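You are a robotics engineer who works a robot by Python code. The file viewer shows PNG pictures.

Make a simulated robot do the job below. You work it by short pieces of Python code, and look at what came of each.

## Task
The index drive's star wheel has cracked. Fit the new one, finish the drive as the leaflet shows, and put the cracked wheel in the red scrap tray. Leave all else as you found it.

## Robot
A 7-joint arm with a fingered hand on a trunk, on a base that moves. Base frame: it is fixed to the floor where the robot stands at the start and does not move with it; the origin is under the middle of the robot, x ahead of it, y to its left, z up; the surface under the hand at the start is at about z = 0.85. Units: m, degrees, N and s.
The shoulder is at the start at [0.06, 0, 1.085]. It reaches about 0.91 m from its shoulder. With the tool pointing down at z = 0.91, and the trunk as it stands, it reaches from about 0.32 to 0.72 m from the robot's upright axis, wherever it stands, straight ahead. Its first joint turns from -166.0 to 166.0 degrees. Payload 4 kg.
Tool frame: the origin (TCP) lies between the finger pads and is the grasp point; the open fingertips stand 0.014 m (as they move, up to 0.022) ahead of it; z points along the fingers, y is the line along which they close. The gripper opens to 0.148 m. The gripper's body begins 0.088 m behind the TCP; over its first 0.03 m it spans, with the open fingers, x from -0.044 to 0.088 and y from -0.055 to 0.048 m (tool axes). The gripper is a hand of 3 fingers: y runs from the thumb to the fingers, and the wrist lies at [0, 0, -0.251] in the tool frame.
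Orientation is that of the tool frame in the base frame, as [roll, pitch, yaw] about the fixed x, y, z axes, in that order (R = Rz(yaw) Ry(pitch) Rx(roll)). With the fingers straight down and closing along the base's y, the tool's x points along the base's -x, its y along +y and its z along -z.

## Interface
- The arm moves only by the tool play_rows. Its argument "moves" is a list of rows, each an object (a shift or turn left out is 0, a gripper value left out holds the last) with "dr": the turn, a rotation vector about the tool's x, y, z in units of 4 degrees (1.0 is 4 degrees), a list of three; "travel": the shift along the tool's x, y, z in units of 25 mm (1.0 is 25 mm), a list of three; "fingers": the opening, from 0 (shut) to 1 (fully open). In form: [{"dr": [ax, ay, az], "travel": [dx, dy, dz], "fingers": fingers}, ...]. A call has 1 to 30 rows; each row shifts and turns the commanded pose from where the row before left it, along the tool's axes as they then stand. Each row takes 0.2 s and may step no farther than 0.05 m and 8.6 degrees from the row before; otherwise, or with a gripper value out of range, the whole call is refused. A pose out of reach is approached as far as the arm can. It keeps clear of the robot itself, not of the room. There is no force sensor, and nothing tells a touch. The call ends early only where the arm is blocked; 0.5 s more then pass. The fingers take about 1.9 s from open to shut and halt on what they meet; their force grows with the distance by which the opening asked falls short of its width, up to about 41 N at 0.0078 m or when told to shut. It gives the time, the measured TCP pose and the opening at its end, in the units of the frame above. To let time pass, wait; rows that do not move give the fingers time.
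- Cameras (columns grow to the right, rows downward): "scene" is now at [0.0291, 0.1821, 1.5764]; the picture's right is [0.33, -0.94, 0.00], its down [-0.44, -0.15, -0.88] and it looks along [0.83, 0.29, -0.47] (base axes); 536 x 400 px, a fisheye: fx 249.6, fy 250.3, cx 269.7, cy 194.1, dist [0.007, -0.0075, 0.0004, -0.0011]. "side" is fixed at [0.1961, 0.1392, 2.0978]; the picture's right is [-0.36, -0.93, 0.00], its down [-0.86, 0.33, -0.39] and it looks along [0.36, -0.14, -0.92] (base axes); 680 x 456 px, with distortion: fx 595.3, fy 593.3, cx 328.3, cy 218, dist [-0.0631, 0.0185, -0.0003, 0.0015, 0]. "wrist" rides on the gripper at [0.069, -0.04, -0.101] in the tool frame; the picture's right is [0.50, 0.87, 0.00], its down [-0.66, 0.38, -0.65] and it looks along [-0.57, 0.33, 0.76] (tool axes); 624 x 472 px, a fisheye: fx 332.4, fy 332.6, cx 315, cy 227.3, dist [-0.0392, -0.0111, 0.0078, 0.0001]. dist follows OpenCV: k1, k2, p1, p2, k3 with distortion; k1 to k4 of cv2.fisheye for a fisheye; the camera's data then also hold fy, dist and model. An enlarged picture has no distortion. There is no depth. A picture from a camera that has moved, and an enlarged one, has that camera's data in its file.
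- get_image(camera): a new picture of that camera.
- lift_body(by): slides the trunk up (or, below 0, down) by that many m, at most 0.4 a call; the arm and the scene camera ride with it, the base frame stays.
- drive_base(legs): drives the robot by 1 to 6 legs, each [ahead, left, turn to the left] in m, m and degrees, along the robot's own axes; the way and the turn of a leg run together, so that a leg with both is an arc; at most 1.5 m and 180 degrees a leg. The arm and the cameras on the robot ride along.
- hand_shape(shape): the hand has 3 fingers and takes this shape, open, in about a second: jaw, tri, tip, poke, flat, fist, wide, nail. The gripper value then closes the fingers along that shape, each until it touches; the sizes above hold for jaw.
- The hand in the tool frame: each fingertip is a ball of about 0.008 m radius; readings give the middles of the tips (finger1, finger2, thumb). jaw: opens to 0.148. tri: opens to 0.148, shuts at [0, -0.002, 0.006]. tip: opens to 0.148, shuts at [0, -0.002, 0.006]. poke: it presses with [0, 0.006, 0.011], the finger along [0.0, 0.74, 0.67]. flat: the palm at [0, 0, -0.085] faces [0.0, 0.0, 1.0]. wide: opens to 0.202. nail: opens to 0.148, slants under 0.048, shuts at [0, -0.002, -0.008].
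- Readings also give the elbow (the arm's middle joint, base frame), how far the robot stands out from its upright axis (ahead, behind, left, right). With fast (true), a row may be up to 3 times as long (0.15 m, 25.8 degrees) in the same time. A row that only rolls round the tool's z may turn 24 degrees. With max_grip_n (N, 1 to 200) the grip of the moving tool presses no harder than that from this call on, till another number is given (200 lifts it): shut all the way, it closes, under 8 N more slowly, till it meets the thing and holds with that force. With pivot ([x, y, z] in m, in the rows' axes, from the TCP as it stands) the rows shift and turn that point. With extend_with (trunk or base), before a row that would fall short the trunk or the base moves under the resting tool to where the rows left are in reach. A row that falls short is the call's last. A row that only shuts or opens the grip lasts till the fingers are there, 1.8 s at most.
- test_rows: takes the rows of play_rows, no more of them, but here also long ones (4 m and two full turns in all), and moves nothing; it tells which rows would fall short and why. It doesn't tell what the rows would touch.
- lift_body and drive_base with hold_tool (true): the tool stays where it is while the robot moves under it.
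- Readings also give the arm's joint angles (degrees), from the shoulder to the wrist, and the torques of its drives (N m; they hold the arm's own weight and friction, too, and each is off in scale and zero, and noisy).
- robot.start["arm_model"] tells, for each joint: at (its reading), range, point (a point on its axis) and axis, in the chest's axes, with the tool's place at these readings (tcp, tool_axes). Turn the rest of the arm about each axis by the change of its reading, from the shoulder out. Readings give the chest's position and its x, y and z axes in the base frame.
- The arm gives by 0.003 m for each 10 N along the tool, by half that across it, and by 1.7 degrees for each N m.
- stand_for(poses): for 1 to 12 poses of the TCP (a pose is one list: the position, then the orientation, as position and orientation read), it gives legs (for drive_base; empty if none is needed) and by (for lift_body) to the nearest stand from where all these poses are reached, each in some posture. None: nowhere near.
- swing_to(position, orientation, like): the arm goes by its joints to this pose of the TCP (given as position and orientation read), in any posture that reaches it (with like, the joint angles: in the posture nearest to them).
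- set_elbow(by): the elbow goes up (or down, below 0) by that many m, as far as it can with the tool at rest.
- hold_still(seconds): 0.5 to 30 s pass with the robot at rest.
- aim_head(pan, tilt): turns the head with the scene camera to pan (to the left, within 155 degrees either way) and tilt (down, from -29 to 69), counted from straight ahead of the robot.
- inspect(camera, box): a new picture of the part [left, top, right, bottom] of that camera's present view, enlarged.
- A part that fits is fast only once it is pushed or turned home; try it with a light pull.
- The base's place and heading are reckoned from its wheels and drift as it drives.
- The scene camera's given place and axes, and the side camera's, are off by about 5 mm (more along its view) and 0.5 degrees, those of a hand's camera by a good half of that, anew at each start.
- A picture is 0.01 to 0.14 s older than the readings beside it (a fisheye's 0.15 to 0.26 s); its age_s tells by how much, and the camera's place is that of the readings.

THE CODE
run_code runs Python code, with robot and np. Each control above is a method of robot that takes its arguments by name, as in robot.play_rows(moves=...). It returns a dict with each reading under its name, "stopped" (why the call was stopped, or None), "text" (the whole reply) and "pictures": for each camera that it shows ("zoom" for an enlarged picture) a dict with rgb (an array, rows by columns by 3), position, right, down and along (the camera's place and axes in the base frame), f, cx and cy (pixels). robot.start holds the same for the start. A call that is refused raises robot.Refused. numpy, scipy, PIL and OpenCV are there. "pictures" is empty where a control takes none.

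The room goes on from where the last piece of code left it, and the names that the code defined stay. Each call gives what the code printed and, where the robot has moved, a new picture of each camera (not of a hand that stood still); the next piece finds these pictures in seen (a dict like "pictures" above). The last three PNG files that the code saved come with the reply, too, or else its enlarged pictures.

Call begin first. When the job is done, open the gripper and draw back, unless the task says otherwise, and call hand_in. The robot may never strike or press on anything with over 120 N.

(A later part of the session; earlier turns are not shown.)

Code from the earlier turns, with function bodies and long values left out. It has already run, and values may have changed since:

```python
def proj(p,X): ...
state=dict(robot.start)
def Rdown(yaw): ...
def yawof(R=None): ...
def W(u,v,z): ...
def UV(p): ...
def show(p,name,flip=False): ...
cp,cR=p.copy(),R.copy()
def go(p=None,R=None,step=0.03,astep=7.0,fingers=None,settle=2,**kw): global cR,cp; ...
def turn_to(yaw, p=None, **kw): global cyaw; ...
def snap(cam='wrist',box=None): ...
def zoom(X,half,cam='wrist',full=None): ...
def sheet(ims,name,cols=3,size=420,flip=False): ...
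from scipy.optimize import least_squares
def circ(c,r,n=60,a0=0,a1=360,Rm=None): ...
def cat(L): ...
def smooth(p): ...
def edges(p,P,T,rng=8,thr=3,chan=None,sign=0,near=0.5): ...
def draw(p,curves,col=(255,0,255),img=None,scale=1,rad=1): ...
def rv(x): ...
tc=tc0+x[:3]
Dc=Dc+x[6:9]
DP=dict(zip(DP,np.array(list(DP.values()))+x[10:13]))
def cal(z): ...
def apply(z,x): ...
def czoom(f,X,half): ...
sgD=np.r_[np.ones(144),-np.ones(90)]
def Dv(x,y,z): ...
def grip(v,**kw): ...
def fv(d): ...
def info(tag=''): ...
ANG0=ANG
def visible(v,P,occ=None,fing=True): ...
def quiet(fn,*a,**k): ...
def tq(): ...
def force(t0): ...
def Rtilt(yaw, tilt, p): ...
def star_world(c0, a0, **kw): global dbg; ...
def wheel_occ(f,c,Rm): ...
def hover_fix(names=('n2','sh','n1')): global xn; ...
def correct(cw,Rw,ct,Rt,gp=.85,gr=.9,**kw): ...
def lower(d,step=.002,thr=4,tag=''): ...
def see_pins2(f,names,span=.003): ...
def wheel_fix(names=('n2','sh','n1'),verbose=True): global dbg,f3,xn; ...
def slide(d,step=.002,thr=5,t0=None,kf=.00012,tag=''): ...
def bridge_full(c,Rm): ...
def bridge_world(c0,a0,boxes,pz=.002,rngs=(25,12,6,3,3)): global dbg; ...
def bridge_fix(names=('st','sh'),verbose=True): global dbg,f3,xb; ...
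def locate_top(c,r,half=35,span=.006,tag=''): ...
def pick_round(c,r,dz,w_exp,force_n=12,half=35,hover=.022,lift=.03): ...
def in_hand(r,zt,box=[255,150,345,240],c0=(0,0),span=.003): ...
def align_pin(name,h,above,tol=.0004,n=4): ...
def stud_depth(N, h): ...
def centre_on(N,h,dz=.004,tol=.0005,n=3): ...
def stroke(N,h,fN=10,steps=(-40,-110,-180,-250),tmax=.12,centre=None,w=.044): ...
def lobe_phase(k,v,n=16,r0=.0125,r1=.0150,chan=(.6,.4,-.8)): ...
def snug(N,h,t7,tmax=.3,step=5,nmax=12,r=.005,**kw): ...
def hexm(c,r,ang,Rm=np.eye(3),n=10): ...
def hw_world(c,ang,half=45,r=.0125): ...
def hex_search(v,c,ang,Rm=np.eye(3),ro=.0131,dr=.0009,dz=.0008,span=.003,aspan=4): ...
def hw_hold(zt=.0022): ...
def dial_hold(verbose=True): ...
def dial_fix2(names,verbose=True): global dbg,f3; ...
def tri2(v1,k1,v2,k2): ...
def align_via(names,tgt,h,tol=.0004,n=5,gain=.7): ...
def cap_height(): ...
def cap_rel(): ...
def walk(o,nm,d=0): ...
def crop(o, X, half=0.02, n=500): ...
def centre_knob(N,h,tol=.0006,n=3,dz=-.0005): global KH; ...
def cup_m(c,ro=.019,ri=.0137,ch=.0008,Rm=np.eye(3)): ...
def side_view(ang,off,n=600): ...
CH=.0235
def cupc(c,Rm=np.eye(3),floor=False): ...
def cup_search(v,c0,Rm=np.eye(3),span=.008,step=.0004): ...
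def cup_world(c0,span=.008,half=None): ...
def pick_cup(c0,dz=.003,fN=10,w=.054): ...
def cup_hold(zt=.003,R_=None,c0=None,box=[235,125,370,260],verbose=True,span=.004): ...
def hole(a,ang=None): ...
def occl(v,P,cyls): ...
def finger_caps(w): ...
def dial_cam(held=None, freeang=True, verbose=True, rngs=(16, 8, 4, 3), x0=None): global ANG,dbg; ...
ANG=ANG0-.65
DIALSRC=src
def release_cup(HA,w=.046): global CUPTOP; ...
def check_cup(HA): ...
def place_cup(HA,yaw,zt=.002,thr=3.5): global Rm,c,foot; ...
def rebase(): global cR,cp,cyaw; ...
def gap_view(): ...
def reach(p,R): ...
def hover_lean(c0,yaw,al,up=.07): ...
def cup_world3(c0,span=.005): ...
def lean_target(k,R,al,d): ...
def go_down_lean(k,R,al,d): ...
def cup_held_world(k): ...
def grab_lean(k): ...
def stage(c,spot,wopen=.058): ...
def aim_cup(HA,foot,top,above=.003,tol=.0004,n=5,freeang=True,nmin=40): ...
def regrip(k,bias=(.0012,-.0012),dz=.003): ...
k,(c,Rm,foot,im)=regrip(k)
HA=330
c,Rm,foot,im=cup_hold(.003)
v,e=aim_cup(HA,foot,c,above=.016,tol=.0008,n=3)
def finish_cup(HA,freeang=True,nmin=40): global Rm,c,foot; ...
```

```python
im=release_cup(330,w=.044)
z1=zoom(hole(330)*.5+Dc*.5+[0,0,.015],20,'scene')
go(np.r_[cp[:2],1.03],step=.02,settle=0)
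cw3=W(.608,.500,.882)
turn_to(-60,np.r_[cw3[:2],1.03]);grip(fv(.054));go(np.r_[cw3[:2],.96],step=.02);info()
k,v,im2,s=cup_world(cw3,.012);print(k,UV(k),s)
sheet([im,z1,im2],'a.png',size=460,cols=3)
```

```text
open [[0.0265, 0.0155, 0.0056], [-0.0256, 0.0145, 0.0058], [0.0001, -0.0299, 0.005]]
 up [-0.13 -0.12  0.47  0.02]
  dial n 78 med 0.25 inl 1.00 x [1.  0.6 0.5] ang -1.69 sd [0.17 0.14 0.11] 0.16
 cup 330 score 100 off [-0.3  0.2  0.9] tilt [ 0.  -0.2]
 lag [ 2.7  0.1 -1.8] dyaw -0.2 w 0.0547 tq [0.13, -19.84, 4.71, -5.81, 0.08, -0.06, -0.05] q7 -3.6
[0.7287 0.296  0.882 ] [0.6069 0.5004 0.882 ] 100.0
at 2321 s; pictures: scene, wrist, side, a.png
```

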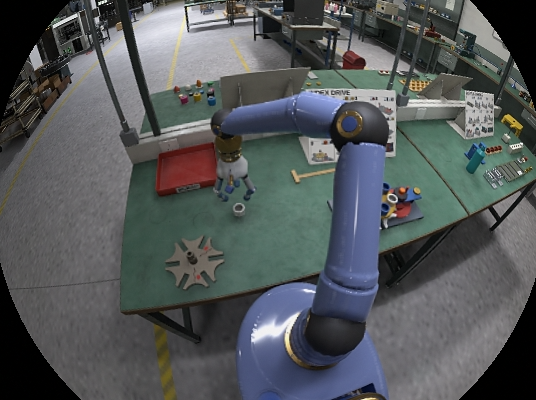

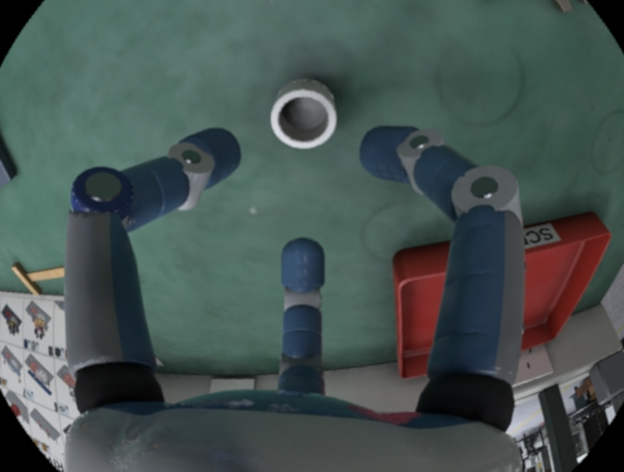

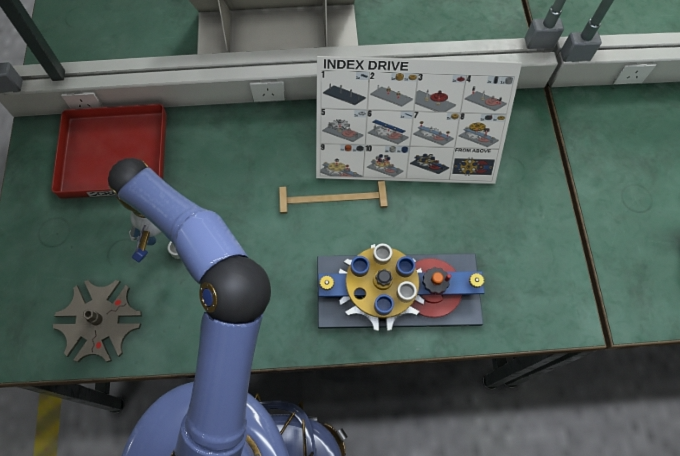

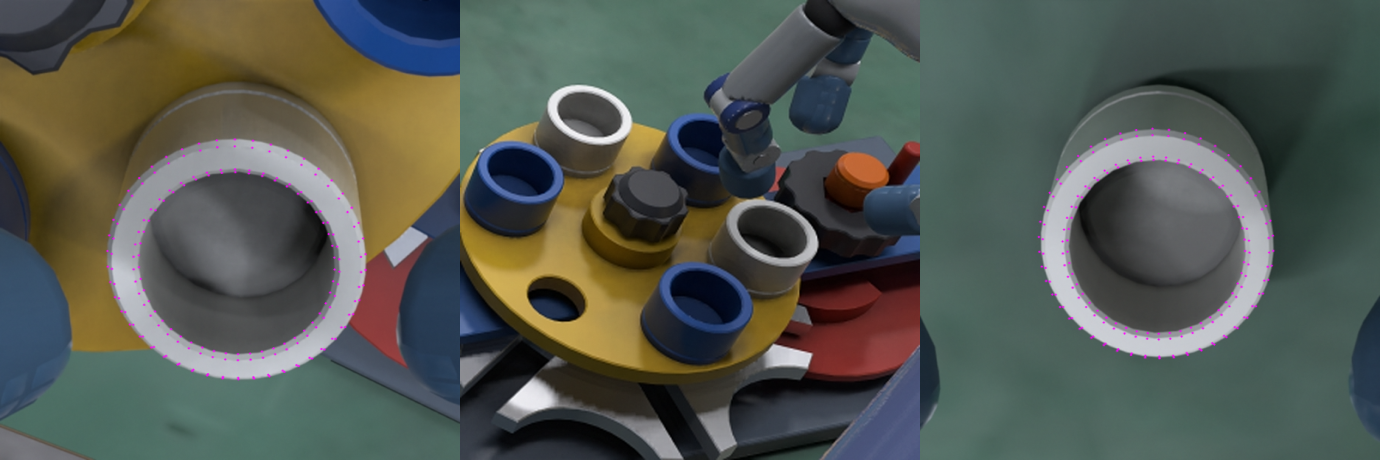

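```python
ims=pick_cup(k,dz=.003)
c,Rm,foot,im=cup_hold(.003)
if c[1]>.0008 or c[0]<-.0025:
    k,(c,Rm,foot,im)=regrip(k)
go(np.r_[cp[:2],1.03],step=.015)
sheet(ims+[im],'a.png');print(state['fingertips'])
print(reach(np.r_[hole(210)[:2],1.0],Rdown(38.2)))
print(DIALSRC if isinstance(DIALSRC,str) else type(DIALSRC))
```

```text
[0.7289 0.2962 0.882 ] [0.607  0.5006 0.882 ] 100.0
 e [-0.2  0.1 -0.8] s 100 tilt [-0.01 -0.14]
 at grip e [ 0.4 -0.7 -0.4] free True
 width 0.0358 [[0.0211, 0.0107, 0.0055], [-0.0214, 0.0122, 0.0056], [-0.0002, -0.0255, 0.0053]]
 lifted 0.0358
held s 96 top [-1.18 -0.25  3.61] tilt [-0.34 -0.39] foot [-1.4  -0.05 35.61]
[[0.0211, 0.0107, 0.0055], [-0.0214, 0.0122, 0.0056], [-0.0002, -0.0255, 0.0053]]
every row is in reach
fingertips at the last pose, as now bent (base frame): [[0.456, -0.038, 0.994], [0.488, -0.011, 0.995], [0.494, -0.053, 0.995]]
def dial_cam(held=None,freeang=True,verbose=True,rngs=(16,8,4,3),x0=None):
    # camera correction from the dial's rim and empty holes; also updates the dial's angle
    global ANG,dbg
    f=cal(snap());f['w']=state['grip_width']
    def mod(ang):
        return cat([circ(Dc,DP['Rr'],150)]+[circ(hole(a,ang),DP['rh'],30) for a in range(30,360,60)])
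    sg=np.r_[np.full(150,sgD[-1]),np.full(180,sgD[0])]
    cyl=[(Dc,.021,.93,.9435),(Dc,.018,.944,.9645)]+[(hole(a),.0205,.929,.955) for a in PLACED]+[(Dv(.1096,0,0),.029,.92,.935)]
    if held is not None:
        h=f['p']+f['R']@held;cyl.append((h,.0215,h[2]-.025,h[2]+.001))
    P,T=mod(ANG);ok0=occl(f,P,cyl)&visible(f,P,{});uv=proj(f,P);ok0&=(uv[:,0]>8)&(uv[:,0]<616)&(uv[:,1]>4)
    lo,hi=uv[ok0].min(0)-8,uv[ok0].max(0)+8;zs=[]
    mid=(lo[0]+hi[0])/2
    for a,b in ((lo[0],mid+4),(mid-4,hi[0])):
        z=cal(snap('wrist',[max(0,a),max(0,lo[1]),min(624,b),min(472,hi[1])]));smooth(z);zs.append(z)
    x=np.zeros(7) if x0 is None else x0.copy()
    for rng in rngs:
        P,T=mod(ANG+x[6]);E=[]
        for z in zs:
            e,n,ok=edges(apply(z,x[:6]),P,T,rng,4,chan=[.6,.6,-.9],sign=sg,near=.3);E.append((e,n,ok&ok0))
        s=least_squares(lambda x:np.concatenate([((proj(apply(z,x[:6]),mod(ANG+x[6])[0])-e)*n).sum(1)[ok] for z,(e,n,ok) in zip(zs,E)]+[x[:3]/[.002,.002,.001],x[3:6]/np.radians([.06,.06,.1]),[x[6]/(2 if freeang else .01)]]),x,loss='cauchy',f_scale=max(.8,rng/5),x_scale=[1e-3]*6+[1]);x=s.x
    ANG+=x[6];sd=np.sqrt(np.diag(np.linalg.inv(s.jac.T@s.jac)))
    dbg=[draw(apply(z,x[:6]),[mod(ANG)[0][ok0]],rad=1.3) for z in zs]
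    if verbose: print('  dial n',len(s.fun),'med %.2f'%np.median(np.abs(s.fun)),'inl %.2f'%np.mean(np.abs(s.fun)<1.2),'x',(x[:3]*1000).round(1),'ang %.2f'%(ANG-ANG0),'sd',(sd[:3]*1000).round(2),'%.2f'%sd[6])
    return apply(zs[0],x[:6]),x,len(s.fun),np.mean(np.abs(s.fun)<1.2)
at 2330 s; pictures: scene, wrist, side, a.png
```

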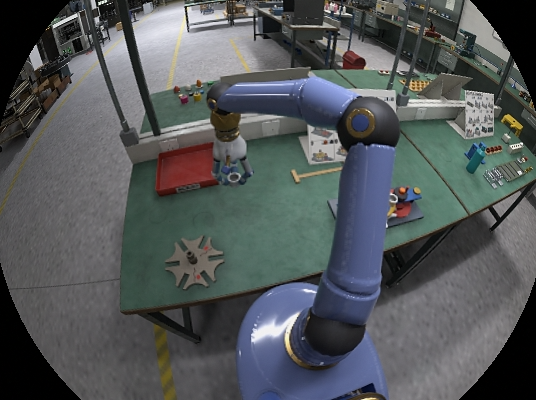

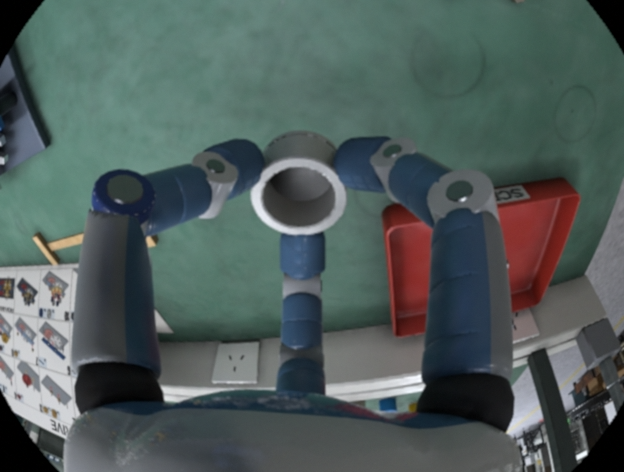

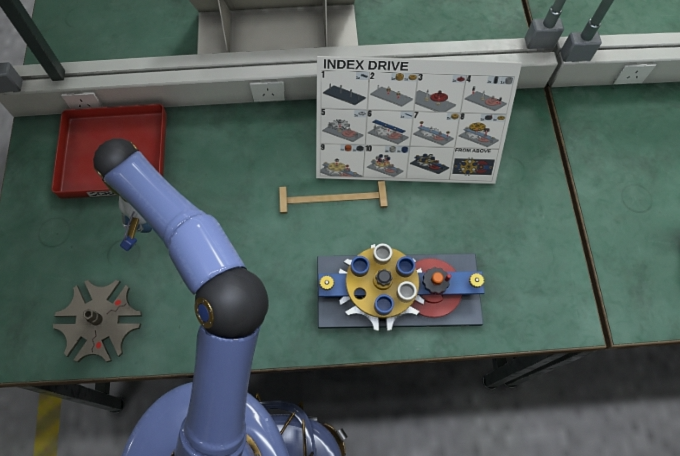

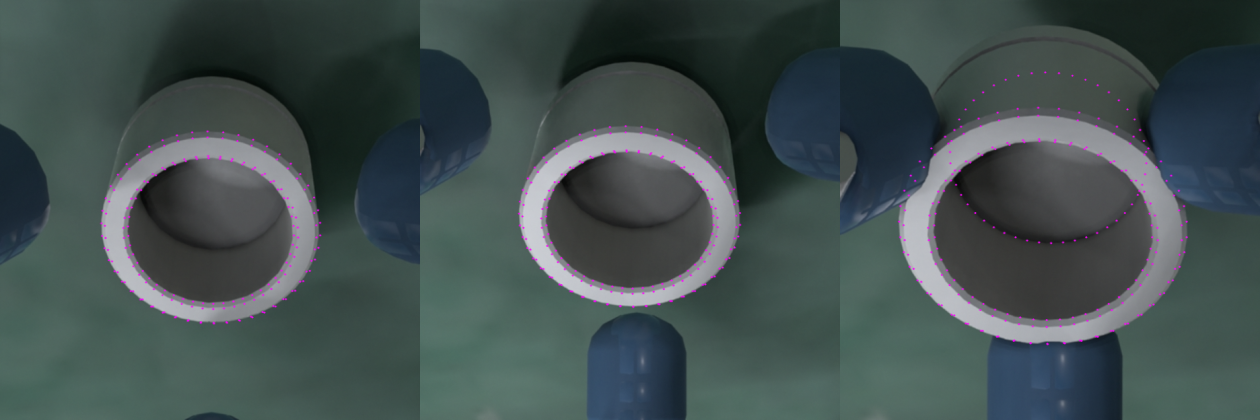

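```python
HA=210
turn_to(38.2,np.r_[hole(HA)[:2],1.03]);info()
c,Rm,foot,im=cup_hold(.0035)
v,e=aim_cup(HA,foot,c,above=.035,tol=.003,n=1)
c,Rm,foot,im=cup_hold(.0035)
v,e=aim_cup(HA,foot,c,above=.03,tol=.001,n=1);d1=list(dbg)
v,e=aim_cup(HA,foot,c,above=.016,tol=.0008,n=3,freeang=False,nmin=30)
print('ANG',ANG-ANG0,yawof(v['R']))
sheet(d1+[im]+dbg+[zoom(hole(HA)+[0,0,.02],22,'scene')],'a.png',size=460,cols=3)
```

```text
lag [ 2. -1.  2.] dyaw 0.0 w 0.0358 tq [0.03, -19.45, 6.62, -4.05, 0.02, -0.1, -0.05] q7 -139.9
held s 96 top [-1.46 -0.26  3.64] tilt [-0.39 -0.01] foot [-1.46 -0.04 35.64]
  dial n 68 med 0.24 inl 0.97 x [2.2 0.7 0.2] ang -1.82 sd [0.18 0.15 0.13] 0.14
 e [ -4.29  -0.55 -31.29] tilt [-0.18 -0.11]
  dial n 46 med 0.19 inl 1.00 x [ 1.4 -0.4 -0.2] ang -1.57 sd [0.16 0.12 0.12] 0.16
 e [-0.3  -0.41  1.56] tilt [-0.15 -0.05]
held s 96 top [-1.45 -0.02  3.62] tilt [-0.06  0.18] foot [-1.35  0.01 35.62]
  dial n 46 med 0.18 inl 1.00 x [ 1.4 -0.4 -0.2] ang -1.56 sd [0.16 0.12 0.12] 0.16
 e [-0.18 -0.38 -3.46] tilt [-0.15 -0.05]
  dial n 45 med 0.17 inl 0.98 x [2.1 0.4 0.1] ang -1.57 sd [0.15 0.11 0.12] 0.16
 e [-0.3  -0.33  0.58] tilt [-0.19 -0.15]
  dial n 45 med 0.20 inl 0.98 x [2.1 0.4 0.1] ang -1.56 sd [0.1  0.11 0.12] 0.01
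 e [ -0.3   -0.33 -13.42] tilt [-0.19 -0.15]
  dial n 32 med 0.18 inl 0.97 x [ 1.8 -0.1  0.1] ang -1.57 sd [0.13 0.12 0.11] 0.01
 e [-0.2   0.01  0.14] tilt [-0.15 -0.05]
ANG -1.5650814397265336 38.20328608924078
at 2338 s; pictures: scene, wrist, side, a.png
```

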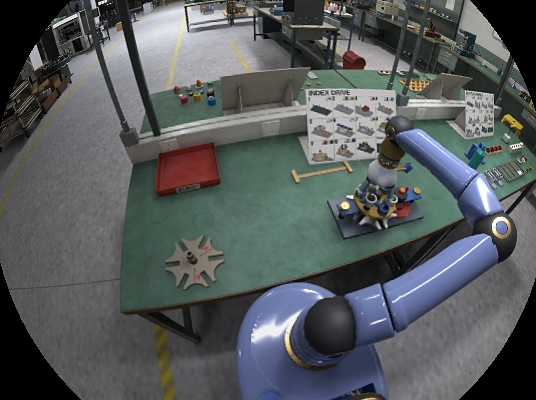

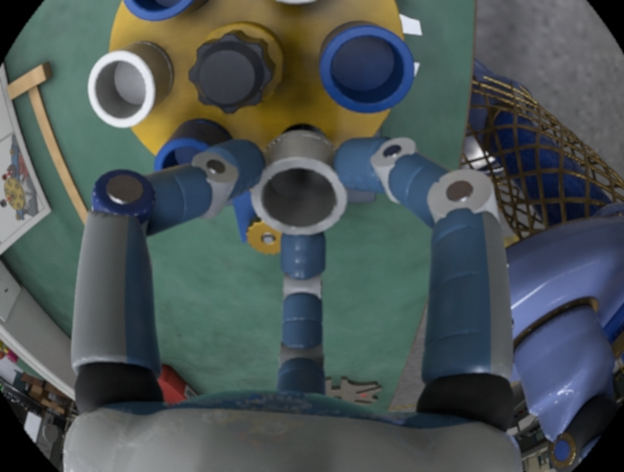

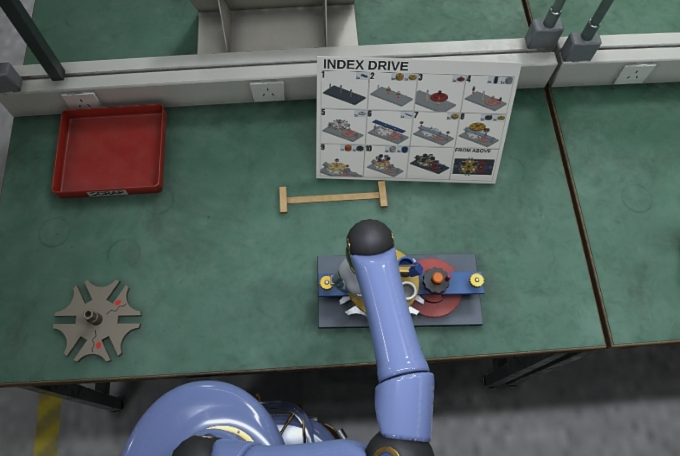

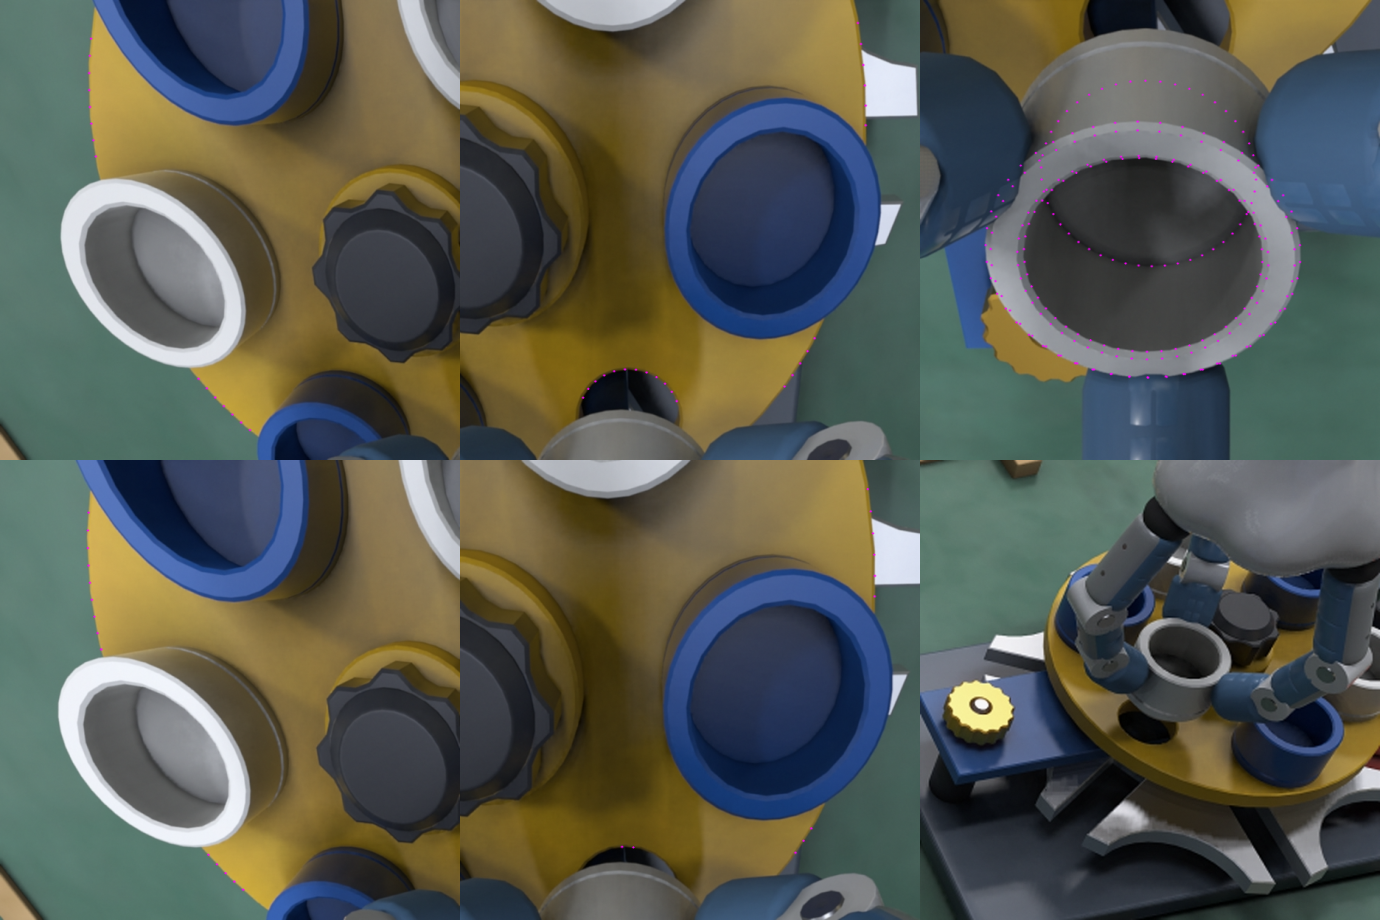

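```python
dep=finish_cup(210,freeang=False,nmin=20)
```

```text
z 0.9793 read 0.9801 [ 0.16  0.41 -0.84  0.  ]
 z 0.9768 read 0.9776 [ 0.11  0.17 -0.51  0.01]
 z 0.9743 read 0.9751 [ 0.1   0.22 -0.78  0.02]
 z 0.9718 read 0.9715 [ 0.12  0.16 -0.68  0.01]
 z 0.9693 read 0.9697 [ 0.01  0.25 -0.1  -0.02]
held s 94 top [-1.38  0.35  3.73] tilt [ 0.59 -0.3 ] foot [-1.54  0.02 35.73]
  dial n 24 med 0.16 inl 0.96 x [ 1.  -0.1 -0.3] ang -1.57 sd [0.14 0.18 0.15] 0.01
 e [ 0.08  0.25 -0.75] tilt [-0.1  -0.06]
 z 0.9680 read 0.9698 [ 0.02  0.01 -0.36  0.  ]
 z 0.9667 read 0.9676 [ 0.06 -0.01 -0.83  0.03]
 z 0.9654 read 0.9651 [ 0.09  0.13 -0.68  0.02]
 z 0.9641 read 0.9653 [ 0.1   0.01 -0.54  0.03]
 z 0.9628 read 0.9633 [ 0.04 -0.07 -0.69  0.02]
 z 0.9615 read 0.9622 [ 0.1   0.03 -0.62  0.02]
 z 0.9602 read 0.9612 [ 0.07 -0.35 -0.26  0.03]
 z 0.9589 read 0.9592 [-0.25 -0.83 -0.59  0.03]
 z 0.9576 read 0.9589 [-0.39 -0.98  0.67  0.04]
 z 0.9563 read 0.9575 [0.14 0.15 1.92 0.01]
 z 0.9550 read 0.9558 [-0.02 -0.43  3.47  0.03]
contact
depth 10.6
held s 95 top [-1.47  0.53  3.29] tilt [1.11 0.22] foot [-1.35 -0.09 35.29]
  dial n 27 med 0.31 inl 1.00 x [1.5 1.6 0.4] ang -1.57 sd [0.14 0.14 0.12] 0.01
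top [-0.0001  0.0023  0.0234]
at 2349 s; pictures: scene, wrist, side, a.png
```

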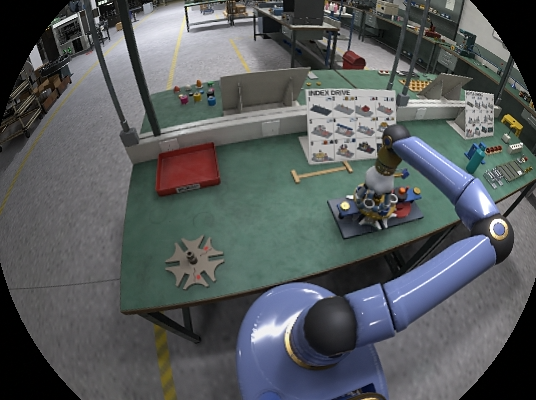

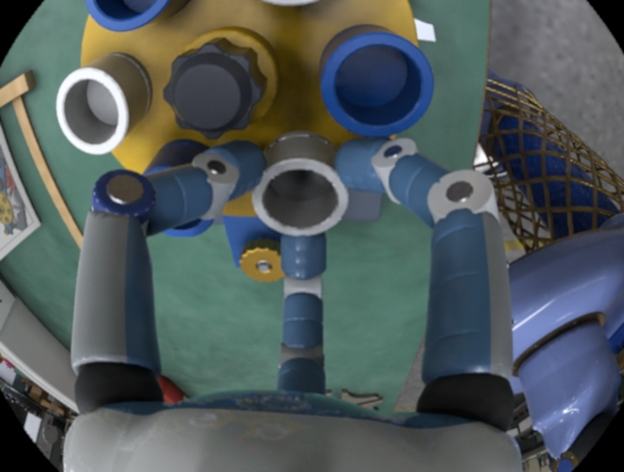

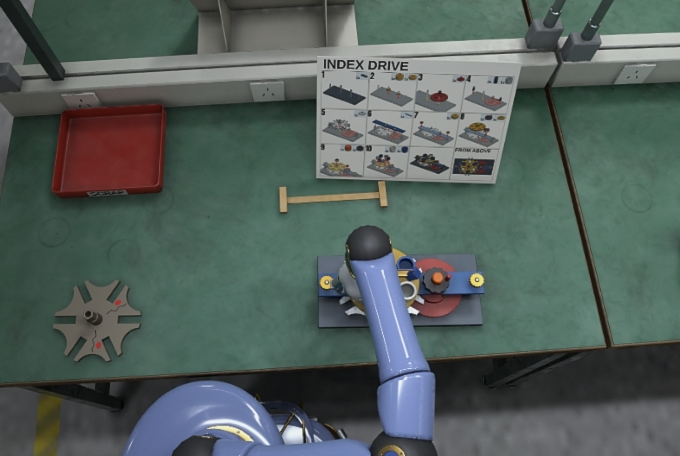

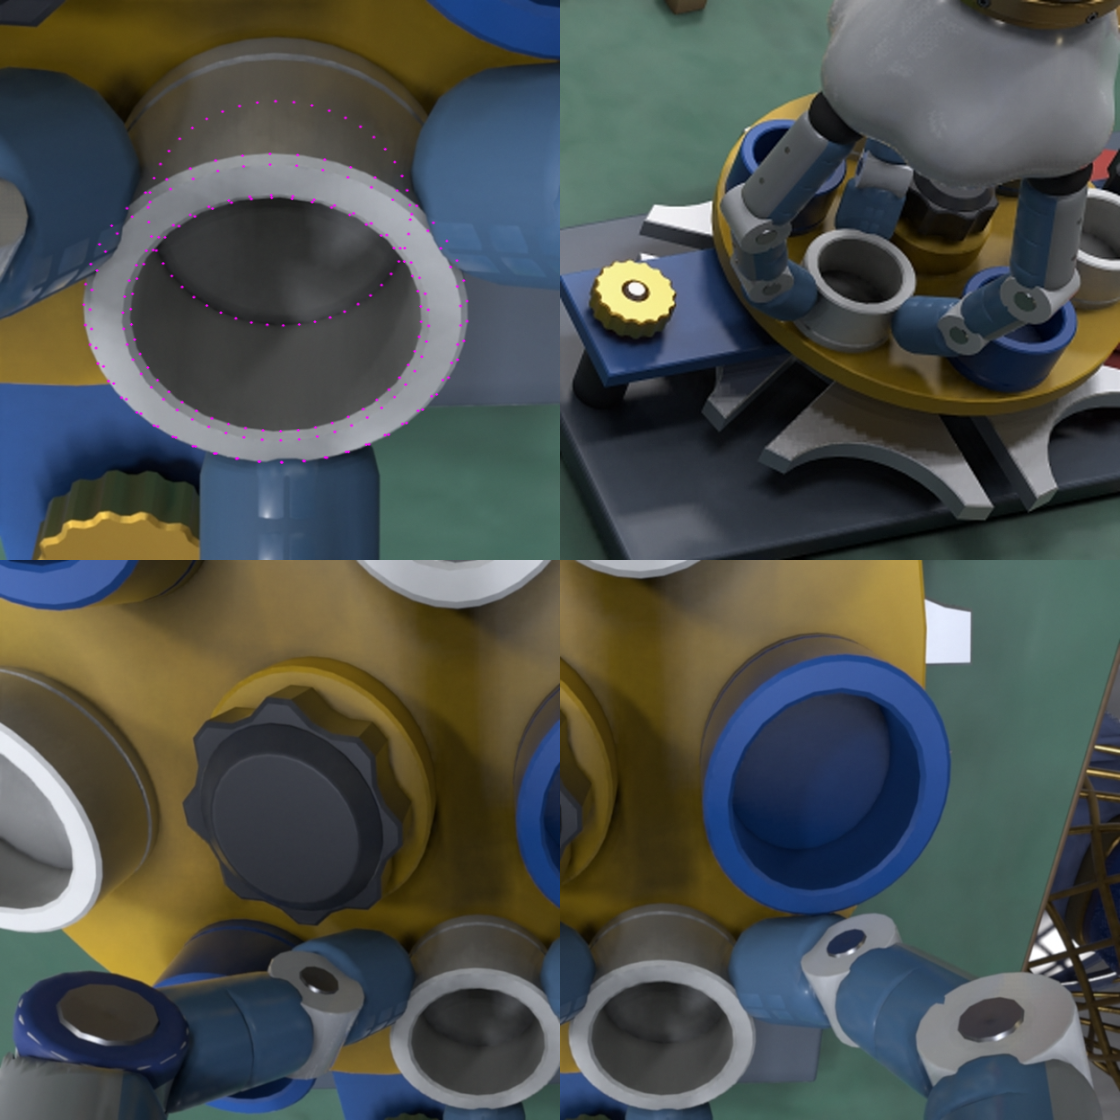

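```python
im=release_cup(210,w=.044)
go(np.r_[cp[:2],1.03],step=.02,settle=0)
VS=[]
for yw in (38,-22,-82,-142):
    R_=Rdown(yw);d=R_@tc;d[2]=0;d/=np.linalg.norm(d)
    turn_to(yw,np.r_[(Dc-.035*d)[:2],1.03],settle=3)
    f=cal(snap());z=czoom(f,Dc+[0,0,.02],150);z['w']=state['grip_width'];VS.append(z)
sheet([im]+VS+[zoom(Dc+[0,0,.01],28,'scene')],'a.png',size=460,cols=3)
```

```text
open [[0.0261, 0.0153, 0.0066], [-0.0252, 0.0152, 0.0055], [-0.0001, -0.0295, 0.0058]]
 up [-0.07  0.04  0.54 -0.01]
  dial n 34 med 0.18 inl 0.91 x [3.4 0.2 0.2] ang -1.57 sd [0.16 0.15 0.12] 2.00
 cup 210 score 100 off [-0.1  0.5  0.8] tilt [-0.1  0.1]
at 2364 s; pictures: scene, wrist, side, a.png
```

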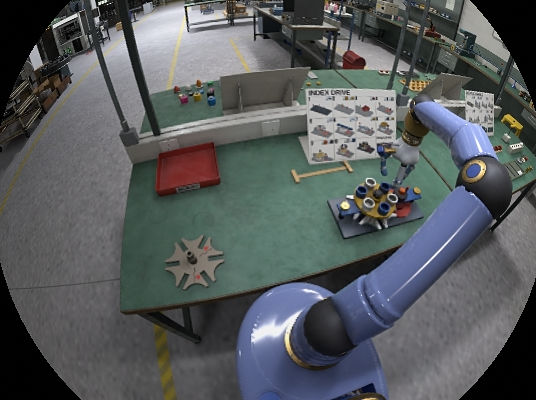

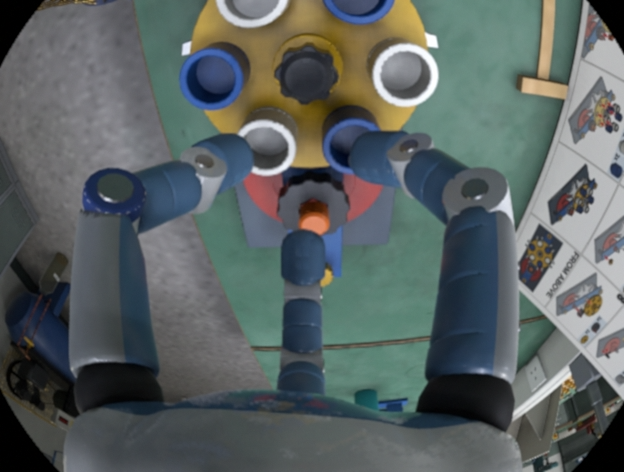

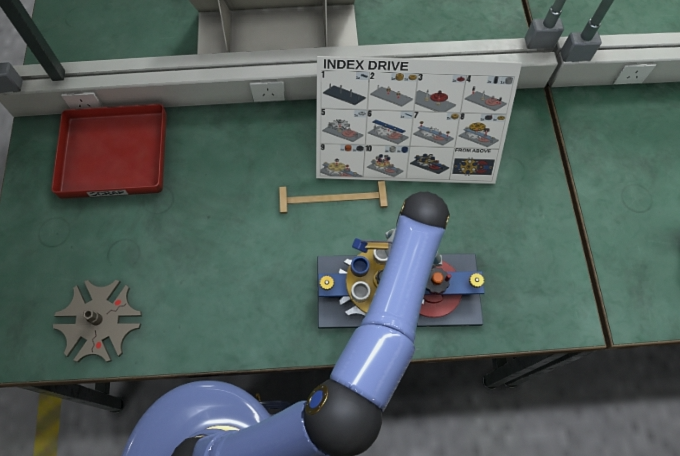

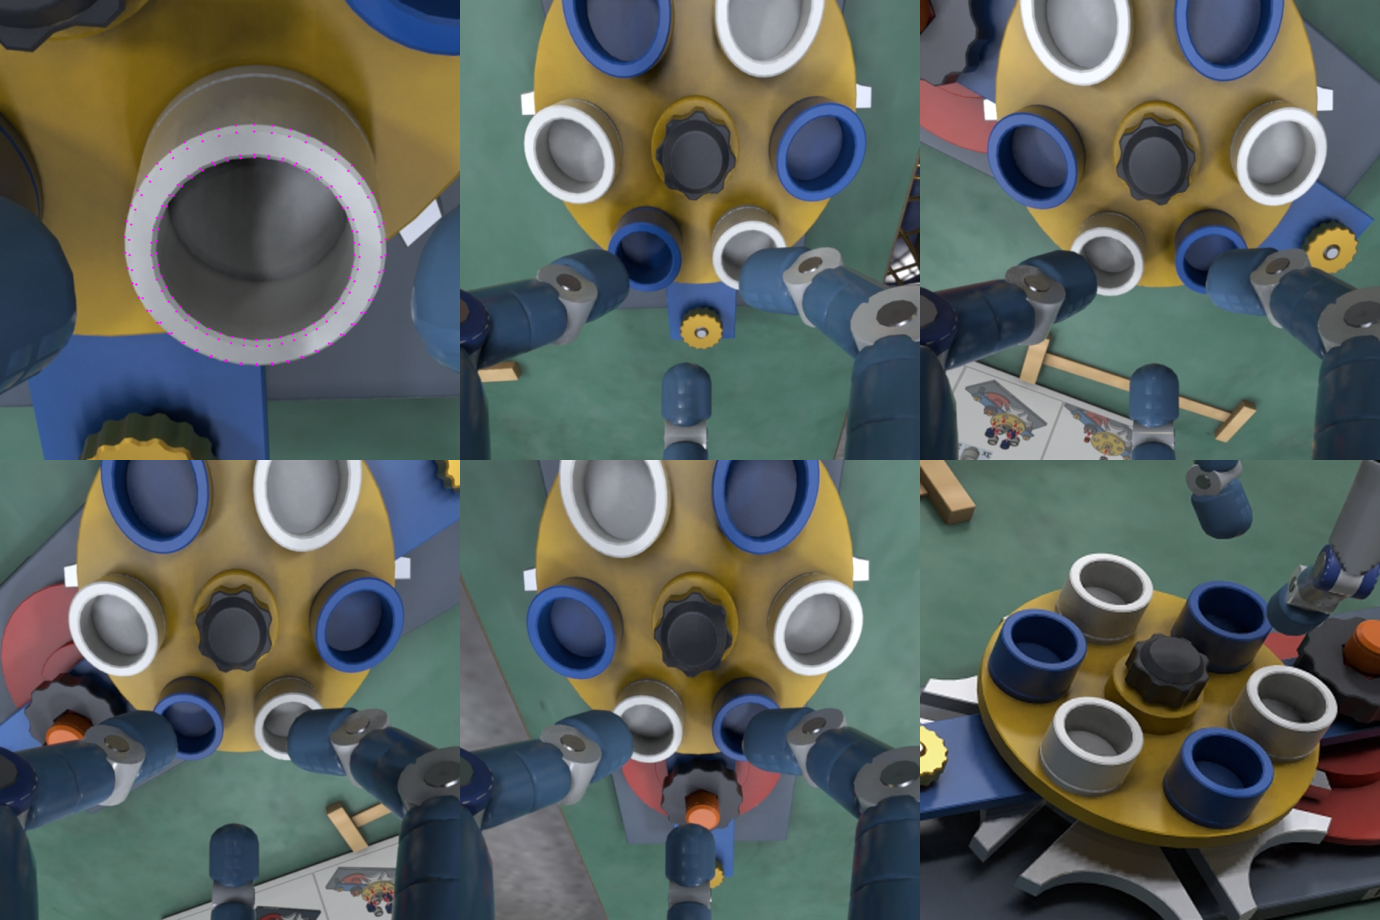

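```python
angs=list(range(30,360,60))
for z in VS: smooth(z)
def cupP(x,i):
    q=x[5*i:5*i+5];c_=hole(angs[i])+[0,0,CH]+q[:3];Rm_=rv(np.radians([q[3],q[4],0]))
    return cat([circ(c_-.0004*Rm_[:,2],.0191,48,Rm=Rm_),circ(c_-.0004*Rm_[:,2],.0145,48,Rm=Rm_)])
def camv(x,j): return apply(VS[j],np.r_[x[30+3*j:33+3*j],0,0,0])
x=np.zeros(42)
# first, shift each view by a search on its cups
for j in range(4):
    es=[]
    for i in range(6):
        X=hole(angs[i])+[0,0,CH];uv=proj(VS[j],X)[0]
        if 120<uv[1]<290:
            k_,s_=cup_search(VS[j],X,span=.005,step=.0003);es.append(X-k_)
    x[30+3*j:33+3*j]=np.mean(es,0)
print(x[30:].reshape(4,3)*1000)
rim=circ(Dc,DP['Rr'],120)
cyl=[(hole(a),.0205,.929,.955) for a in angs]+[(Dv(.1096,0,0),.029,.92,.935)]
for rng in (5,3,3):
    E=[]
    for j in range(4):
        z=camv(x,j)
        for i in range(6):
            P,T=cupP(x,i);e,n,ok=edges(z,P,T,rng,4,chan=[.3,.3,.4] if i%2 else [-.2,.3,.9],sign=0,near=.3);ok&=visible(z,P,{});E.append((j,i,e,n,ok))
        e,n,ok=edges(z,rim[0],rim[1],rng+2,4,chan=[.6,.6,-.9],sign=sgD[-1],near=.3);ok&=visible(z,rim[0],{})&occl(z,rim[0],cyl);E.append((j,-1,e,n,ok))
    def res(x):
        zs=[camv(x,j) for j in range(4)];Ps=[cupP(x,i)[0] for i in range(6)]+[rim[0]]
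        return np.concatenate([((proj(zs[j],Ps[i])-e)*n).sum(1)[ok] for j,i,e,n,ok in E]+[x[:30]/np.tile([.002,.002,.003,4,4],6),x[30:]/.002])
    s=least_squares(res,x,loss='cauchy',f_scale=.8,x_scale=np.r_[np.tile([1e-3]*3+[1,1],6),[1e-3]*12]);x=s.x
for i in range(6): print(angs[i],(x[5*i:5*i+3]*1000).round(2),x[5*i+3:5*i+5].round(1))
print(np.median(np.abs(s.fun)),len(s.fun))
sheet([draw(camv(x,j),[cupP(x,i) for i in range(6)],rad=1) for j in range(4)],'a.png',size=560,cols=2)
```

```text
[[ 1.1   0.35  0.  ]
 [ 0.95 -0.4   0.  ]
 [-0.1   1.25  0.  ]
 [ 1.25  2.6   0.  ]]
30 [ 0.68 -0.53 -0.68] [ 3.2 -0.1]
90 [ 0.63 -0.13  0.31] [0.3 0.4]
150 [0.2  0.21 0.26] [-1.4  0.6]
210 [-0.38  0.13  0.42] [0.2 0.3]
270 [-0.22 -0.37  0.34] [ 0.2 -0.4]
330 [ 0.43 -0.15  0.48] [0.1 0. ]
0.32207309405671036 1717
at 2364 s; pictures: a.png
```

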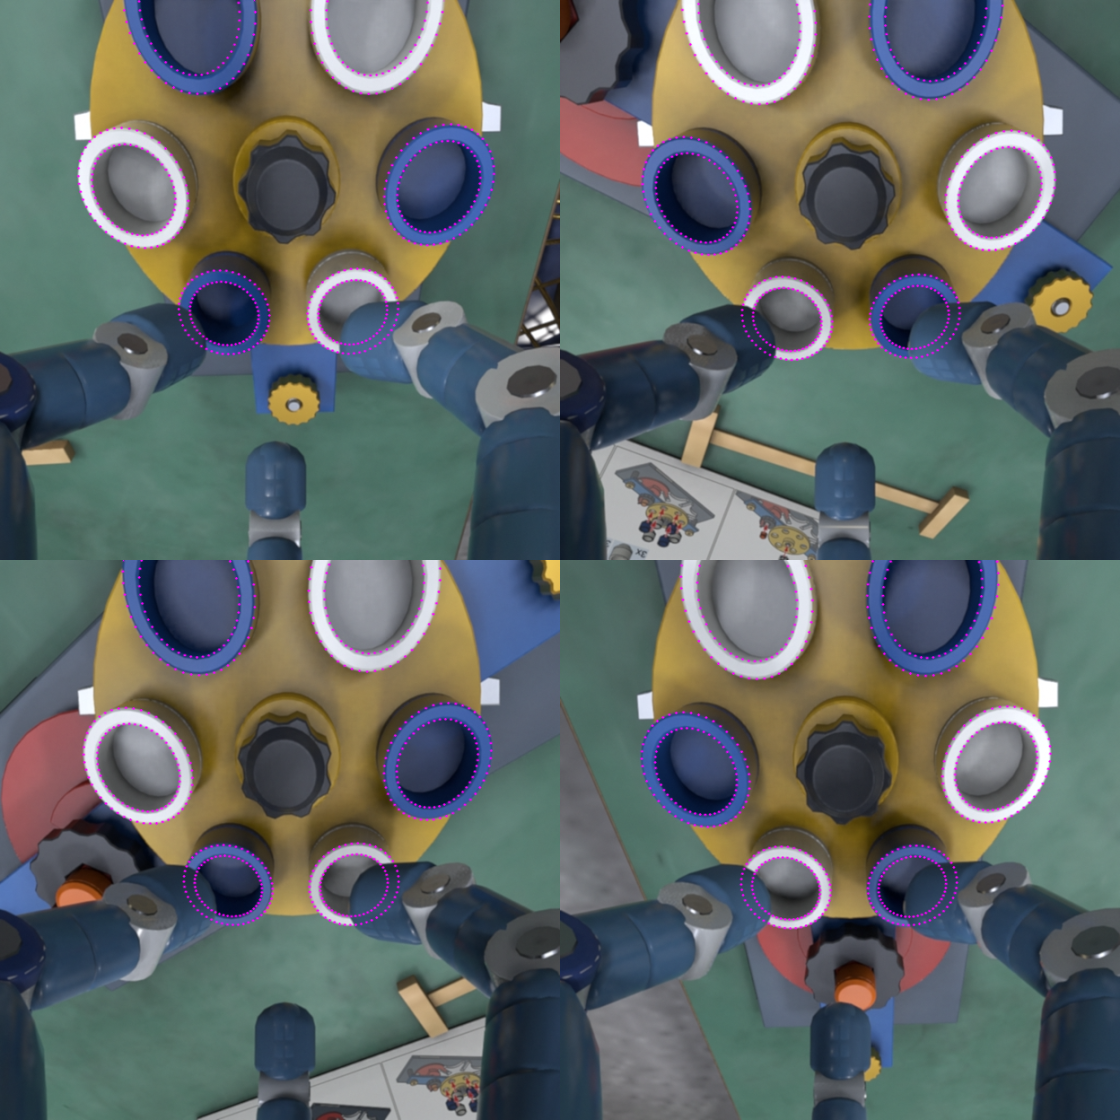

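```python
def press_cup(HA,yaw,F=12,look=True):
    X=hole(HA)+[0,0,CH]
    go(np.r_[cp[:2],1.005],step=.02,settle=0);turn_to(yaw,np.r_[X[:2],1.005],settle=3)
    grip(fv(.046))
    k,v,im,s=cup_world3(X,.005);go(cp+(np.r_[k[:2],k[2]+.04]-v['p']),step=.01,settle=3)
    im0=check_cup(HA) if look else None
    k,v,im,s=cup_world3(X,.005);e=k+[0,0,.0175+.005]-v['p'];print(' e',(e*1000).round(1))
    grip(fv(.022));go(cp+e,step=.008,settle=3);t0=tq();zs=[]
    for i in range(14):
        go(cp-[0,0,.0013],settle=2);f_=force(t0);zs.append((round(cp[2],4),state['position'][2],float(f_[2])))
        if f_[2]>F: break
    print(zs,f_);zz=zoom(X,16,'scene')
    go(cp+[0,0,.012],step=.004);go(np.r_[cp[:2],X[2]+.04],step=.01);grip(fv(.046));go(settle=2)
    im1=check_cup(HA) if look else None
    return [im0,zz,im1]
ims=press_cup(30,-111.6);sheet(ims,'a.png',size=460)
```

```text
dial n 27 med 0.15 inl 1.00 x [0.3 0.5 0.5] ang -1.57 sd [0.15 0.32 0.1 ] 2.00
 cup 30 score 60 off [ 0.6 -1.  -1.1] tilt [-2.7  2.4]
 e [ -1.1  -0.8 -17.7]
[(np.float64(0.9755), 0.975, -1.42), (np.float64(0.9742), 0.9731, -1.51), (np.float64(0.9729), 0.9724, -1.29), (np.float64(0.9716), 0.9724, -1.27), (np.float64(0.9703), 0.9714, 0.75), (np.float64(0.969), 0.9692, 2.21), (np.float64(0.9677), 0.9688, 6.91), (np.float64(0.9664), 0.9701, 10.12), (np.float64(0.9651), 0.9693, 13.81)] [-0.11  1.48 13.81 -0.07]
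  dial n 27 med 0.28 inl 1.00 x [0.9 0.8 0.3] ang -1.57 sd [0.15 0.37 0.12] 2.00
 cup 30 score 62 off [ 1.9 -0.8 -0.8] tilt [-2.5  2.8]
at 2382 s; pictures: scene, wrist, side, a.png
```

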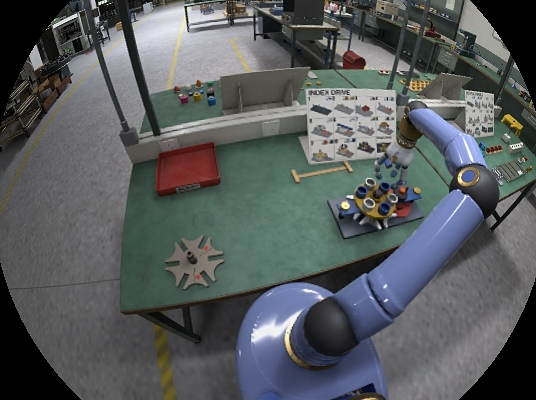

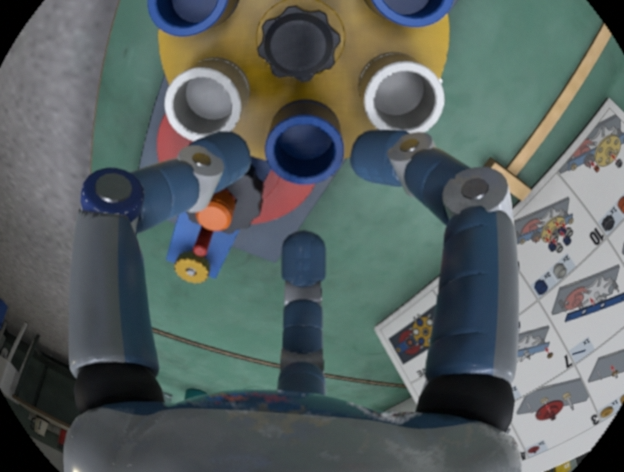

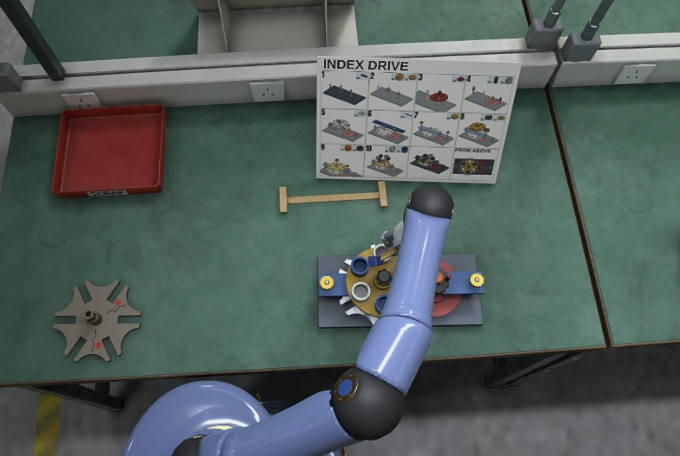

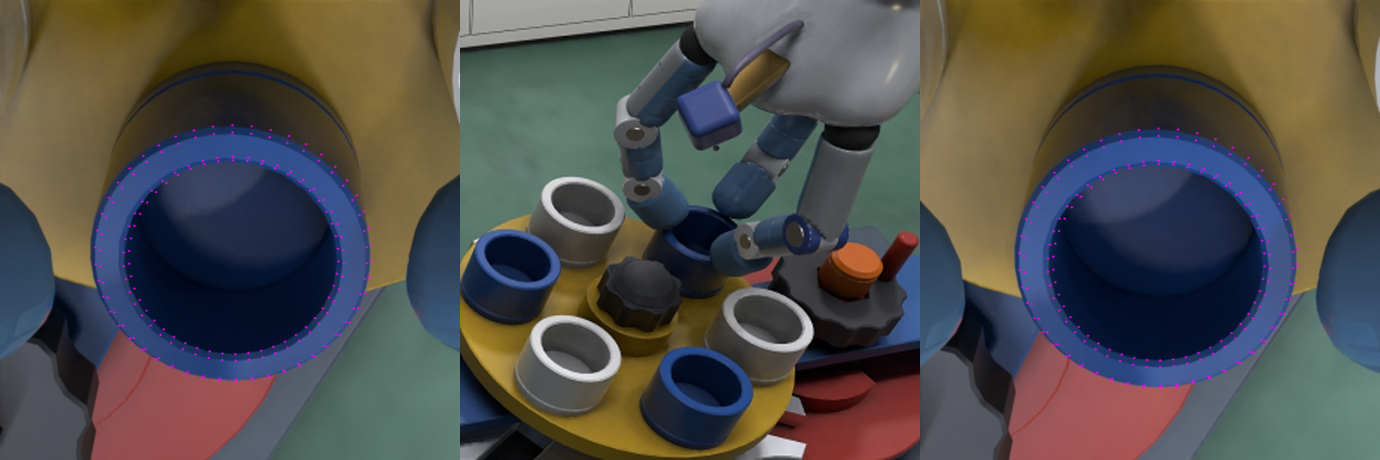

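```python
def press_cup(HA,yaw,F=11):
    X=hole(HA)+[0,0,CH]
    go(np.r_[cp[:2],1.005],step=.02,settle=0);turn_to(yaw,np.r_[X[:2],1.005],settle=3)
    k,v,im,s=cup_world(X,.006);go(cp+(k+[0,0,.04]-v['p']),step=.01,settle=3)
    k,v,im,s=cup_world(k,.003);e=k+[0,0,.0175+.004]-v['p'];print(HA,'s %.0f'%s,' e',(e*1000).round(1),'off',((k-X)*1000).round(1))
    assert np.linalg.norm(e[:2])<.004
    grip(fv(.022));go(cp+e,step=.008,settle=3);t0=tq();zs=[]
    for i in range(12):
        go(cp-[0,0,.0013],settle=2);f_=force(t0);zs.append((state['position'][2],float(f_[2])))
        if f_[2]>F: break
    print(zs,f_)
    go(cp+[0,0,.012],step=.004);go(np.r_[cp[:2],X[2]+.04],step=.01);grip(fv(.046));go(settle=2)
    return cup_world(k,.004)[2]
ims=[]
for HA,yw in ((330,-171.6),(270,-111.6),(210,-51.6),(150,8.4),(90,-51.6)):
    ims.append(press_cup(HA,yw))
go(np.r_[cp[:2],1.03],step=.02)
sheet(ims+[zoom(Dc+[0,0,.01],28,'scene')],'a.png',size=460)
```

```text
330 s 100  e [  0.7   0.2 -18.9] off [-1.2 -2.1  0. ]
[(0.9724, -1.25), (0.9722, -0.91), (0.9723, 1.49), (0.9702, 2.16), (0.9699, 6.42), (0.9687, 8.5), (0.9687, 12.24)] [ 2.39  0.6  12.24 -0.06]
270 s 73  e [  0.2   0.1 -17.7] off [-0.4 -1.7  0. ]
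[(0.9732, -0.04), (0.9713, -0.09), (0.972, 1.58), (0.97, 3.75), (0.9701, 3.51), (0.9697, 8.0), (0.9685, 9.27), (0.9689, 15.19)] [-0.08 -0.12 15.19 -0.03]
210 s 100  e [  1.1   0.5 -17.6] off [-0.1 -1.   0. ]
[(0.9757, -0.01), (0.9725, 0.14), (0.9723, 1.02), (0.9718, 2.35), (0.9704, 4.03), (0.97, 8.53), (0.9704, 9.47), (0.9688, 14.25)] [-1.17 -2.21 14.25  0.01]
150 s 65  e [  0.1   0.2 -19.3] off [0.2 0.5 0. ]
[(0.973, 0.08), (0.9717, 0.75), (0.9711, 1.98), (0.9696, 3.44), (0.9695, 5.78), (0.9692, 8.55), (0.9689, 10.6), (0.9692, 15.06)] [-1.58 -2.64 15.06 -0.07]
90 s 100  e [ -0.3   1.  -18.9] off [-0.2 -1.7  0. ]
[(0.9739, 0.48), (0.9722, 0.16), (0.9725, 2.13), (0.9698, 2.75), (0.9702, 4.62), (0.9704, 8.07), (0.9703, 8.78), (0.9695, 12.55)] [-0.84  1.22 12.55 -0.06]
at 2467 s; pictures: scene, wrist, side, a.png
```

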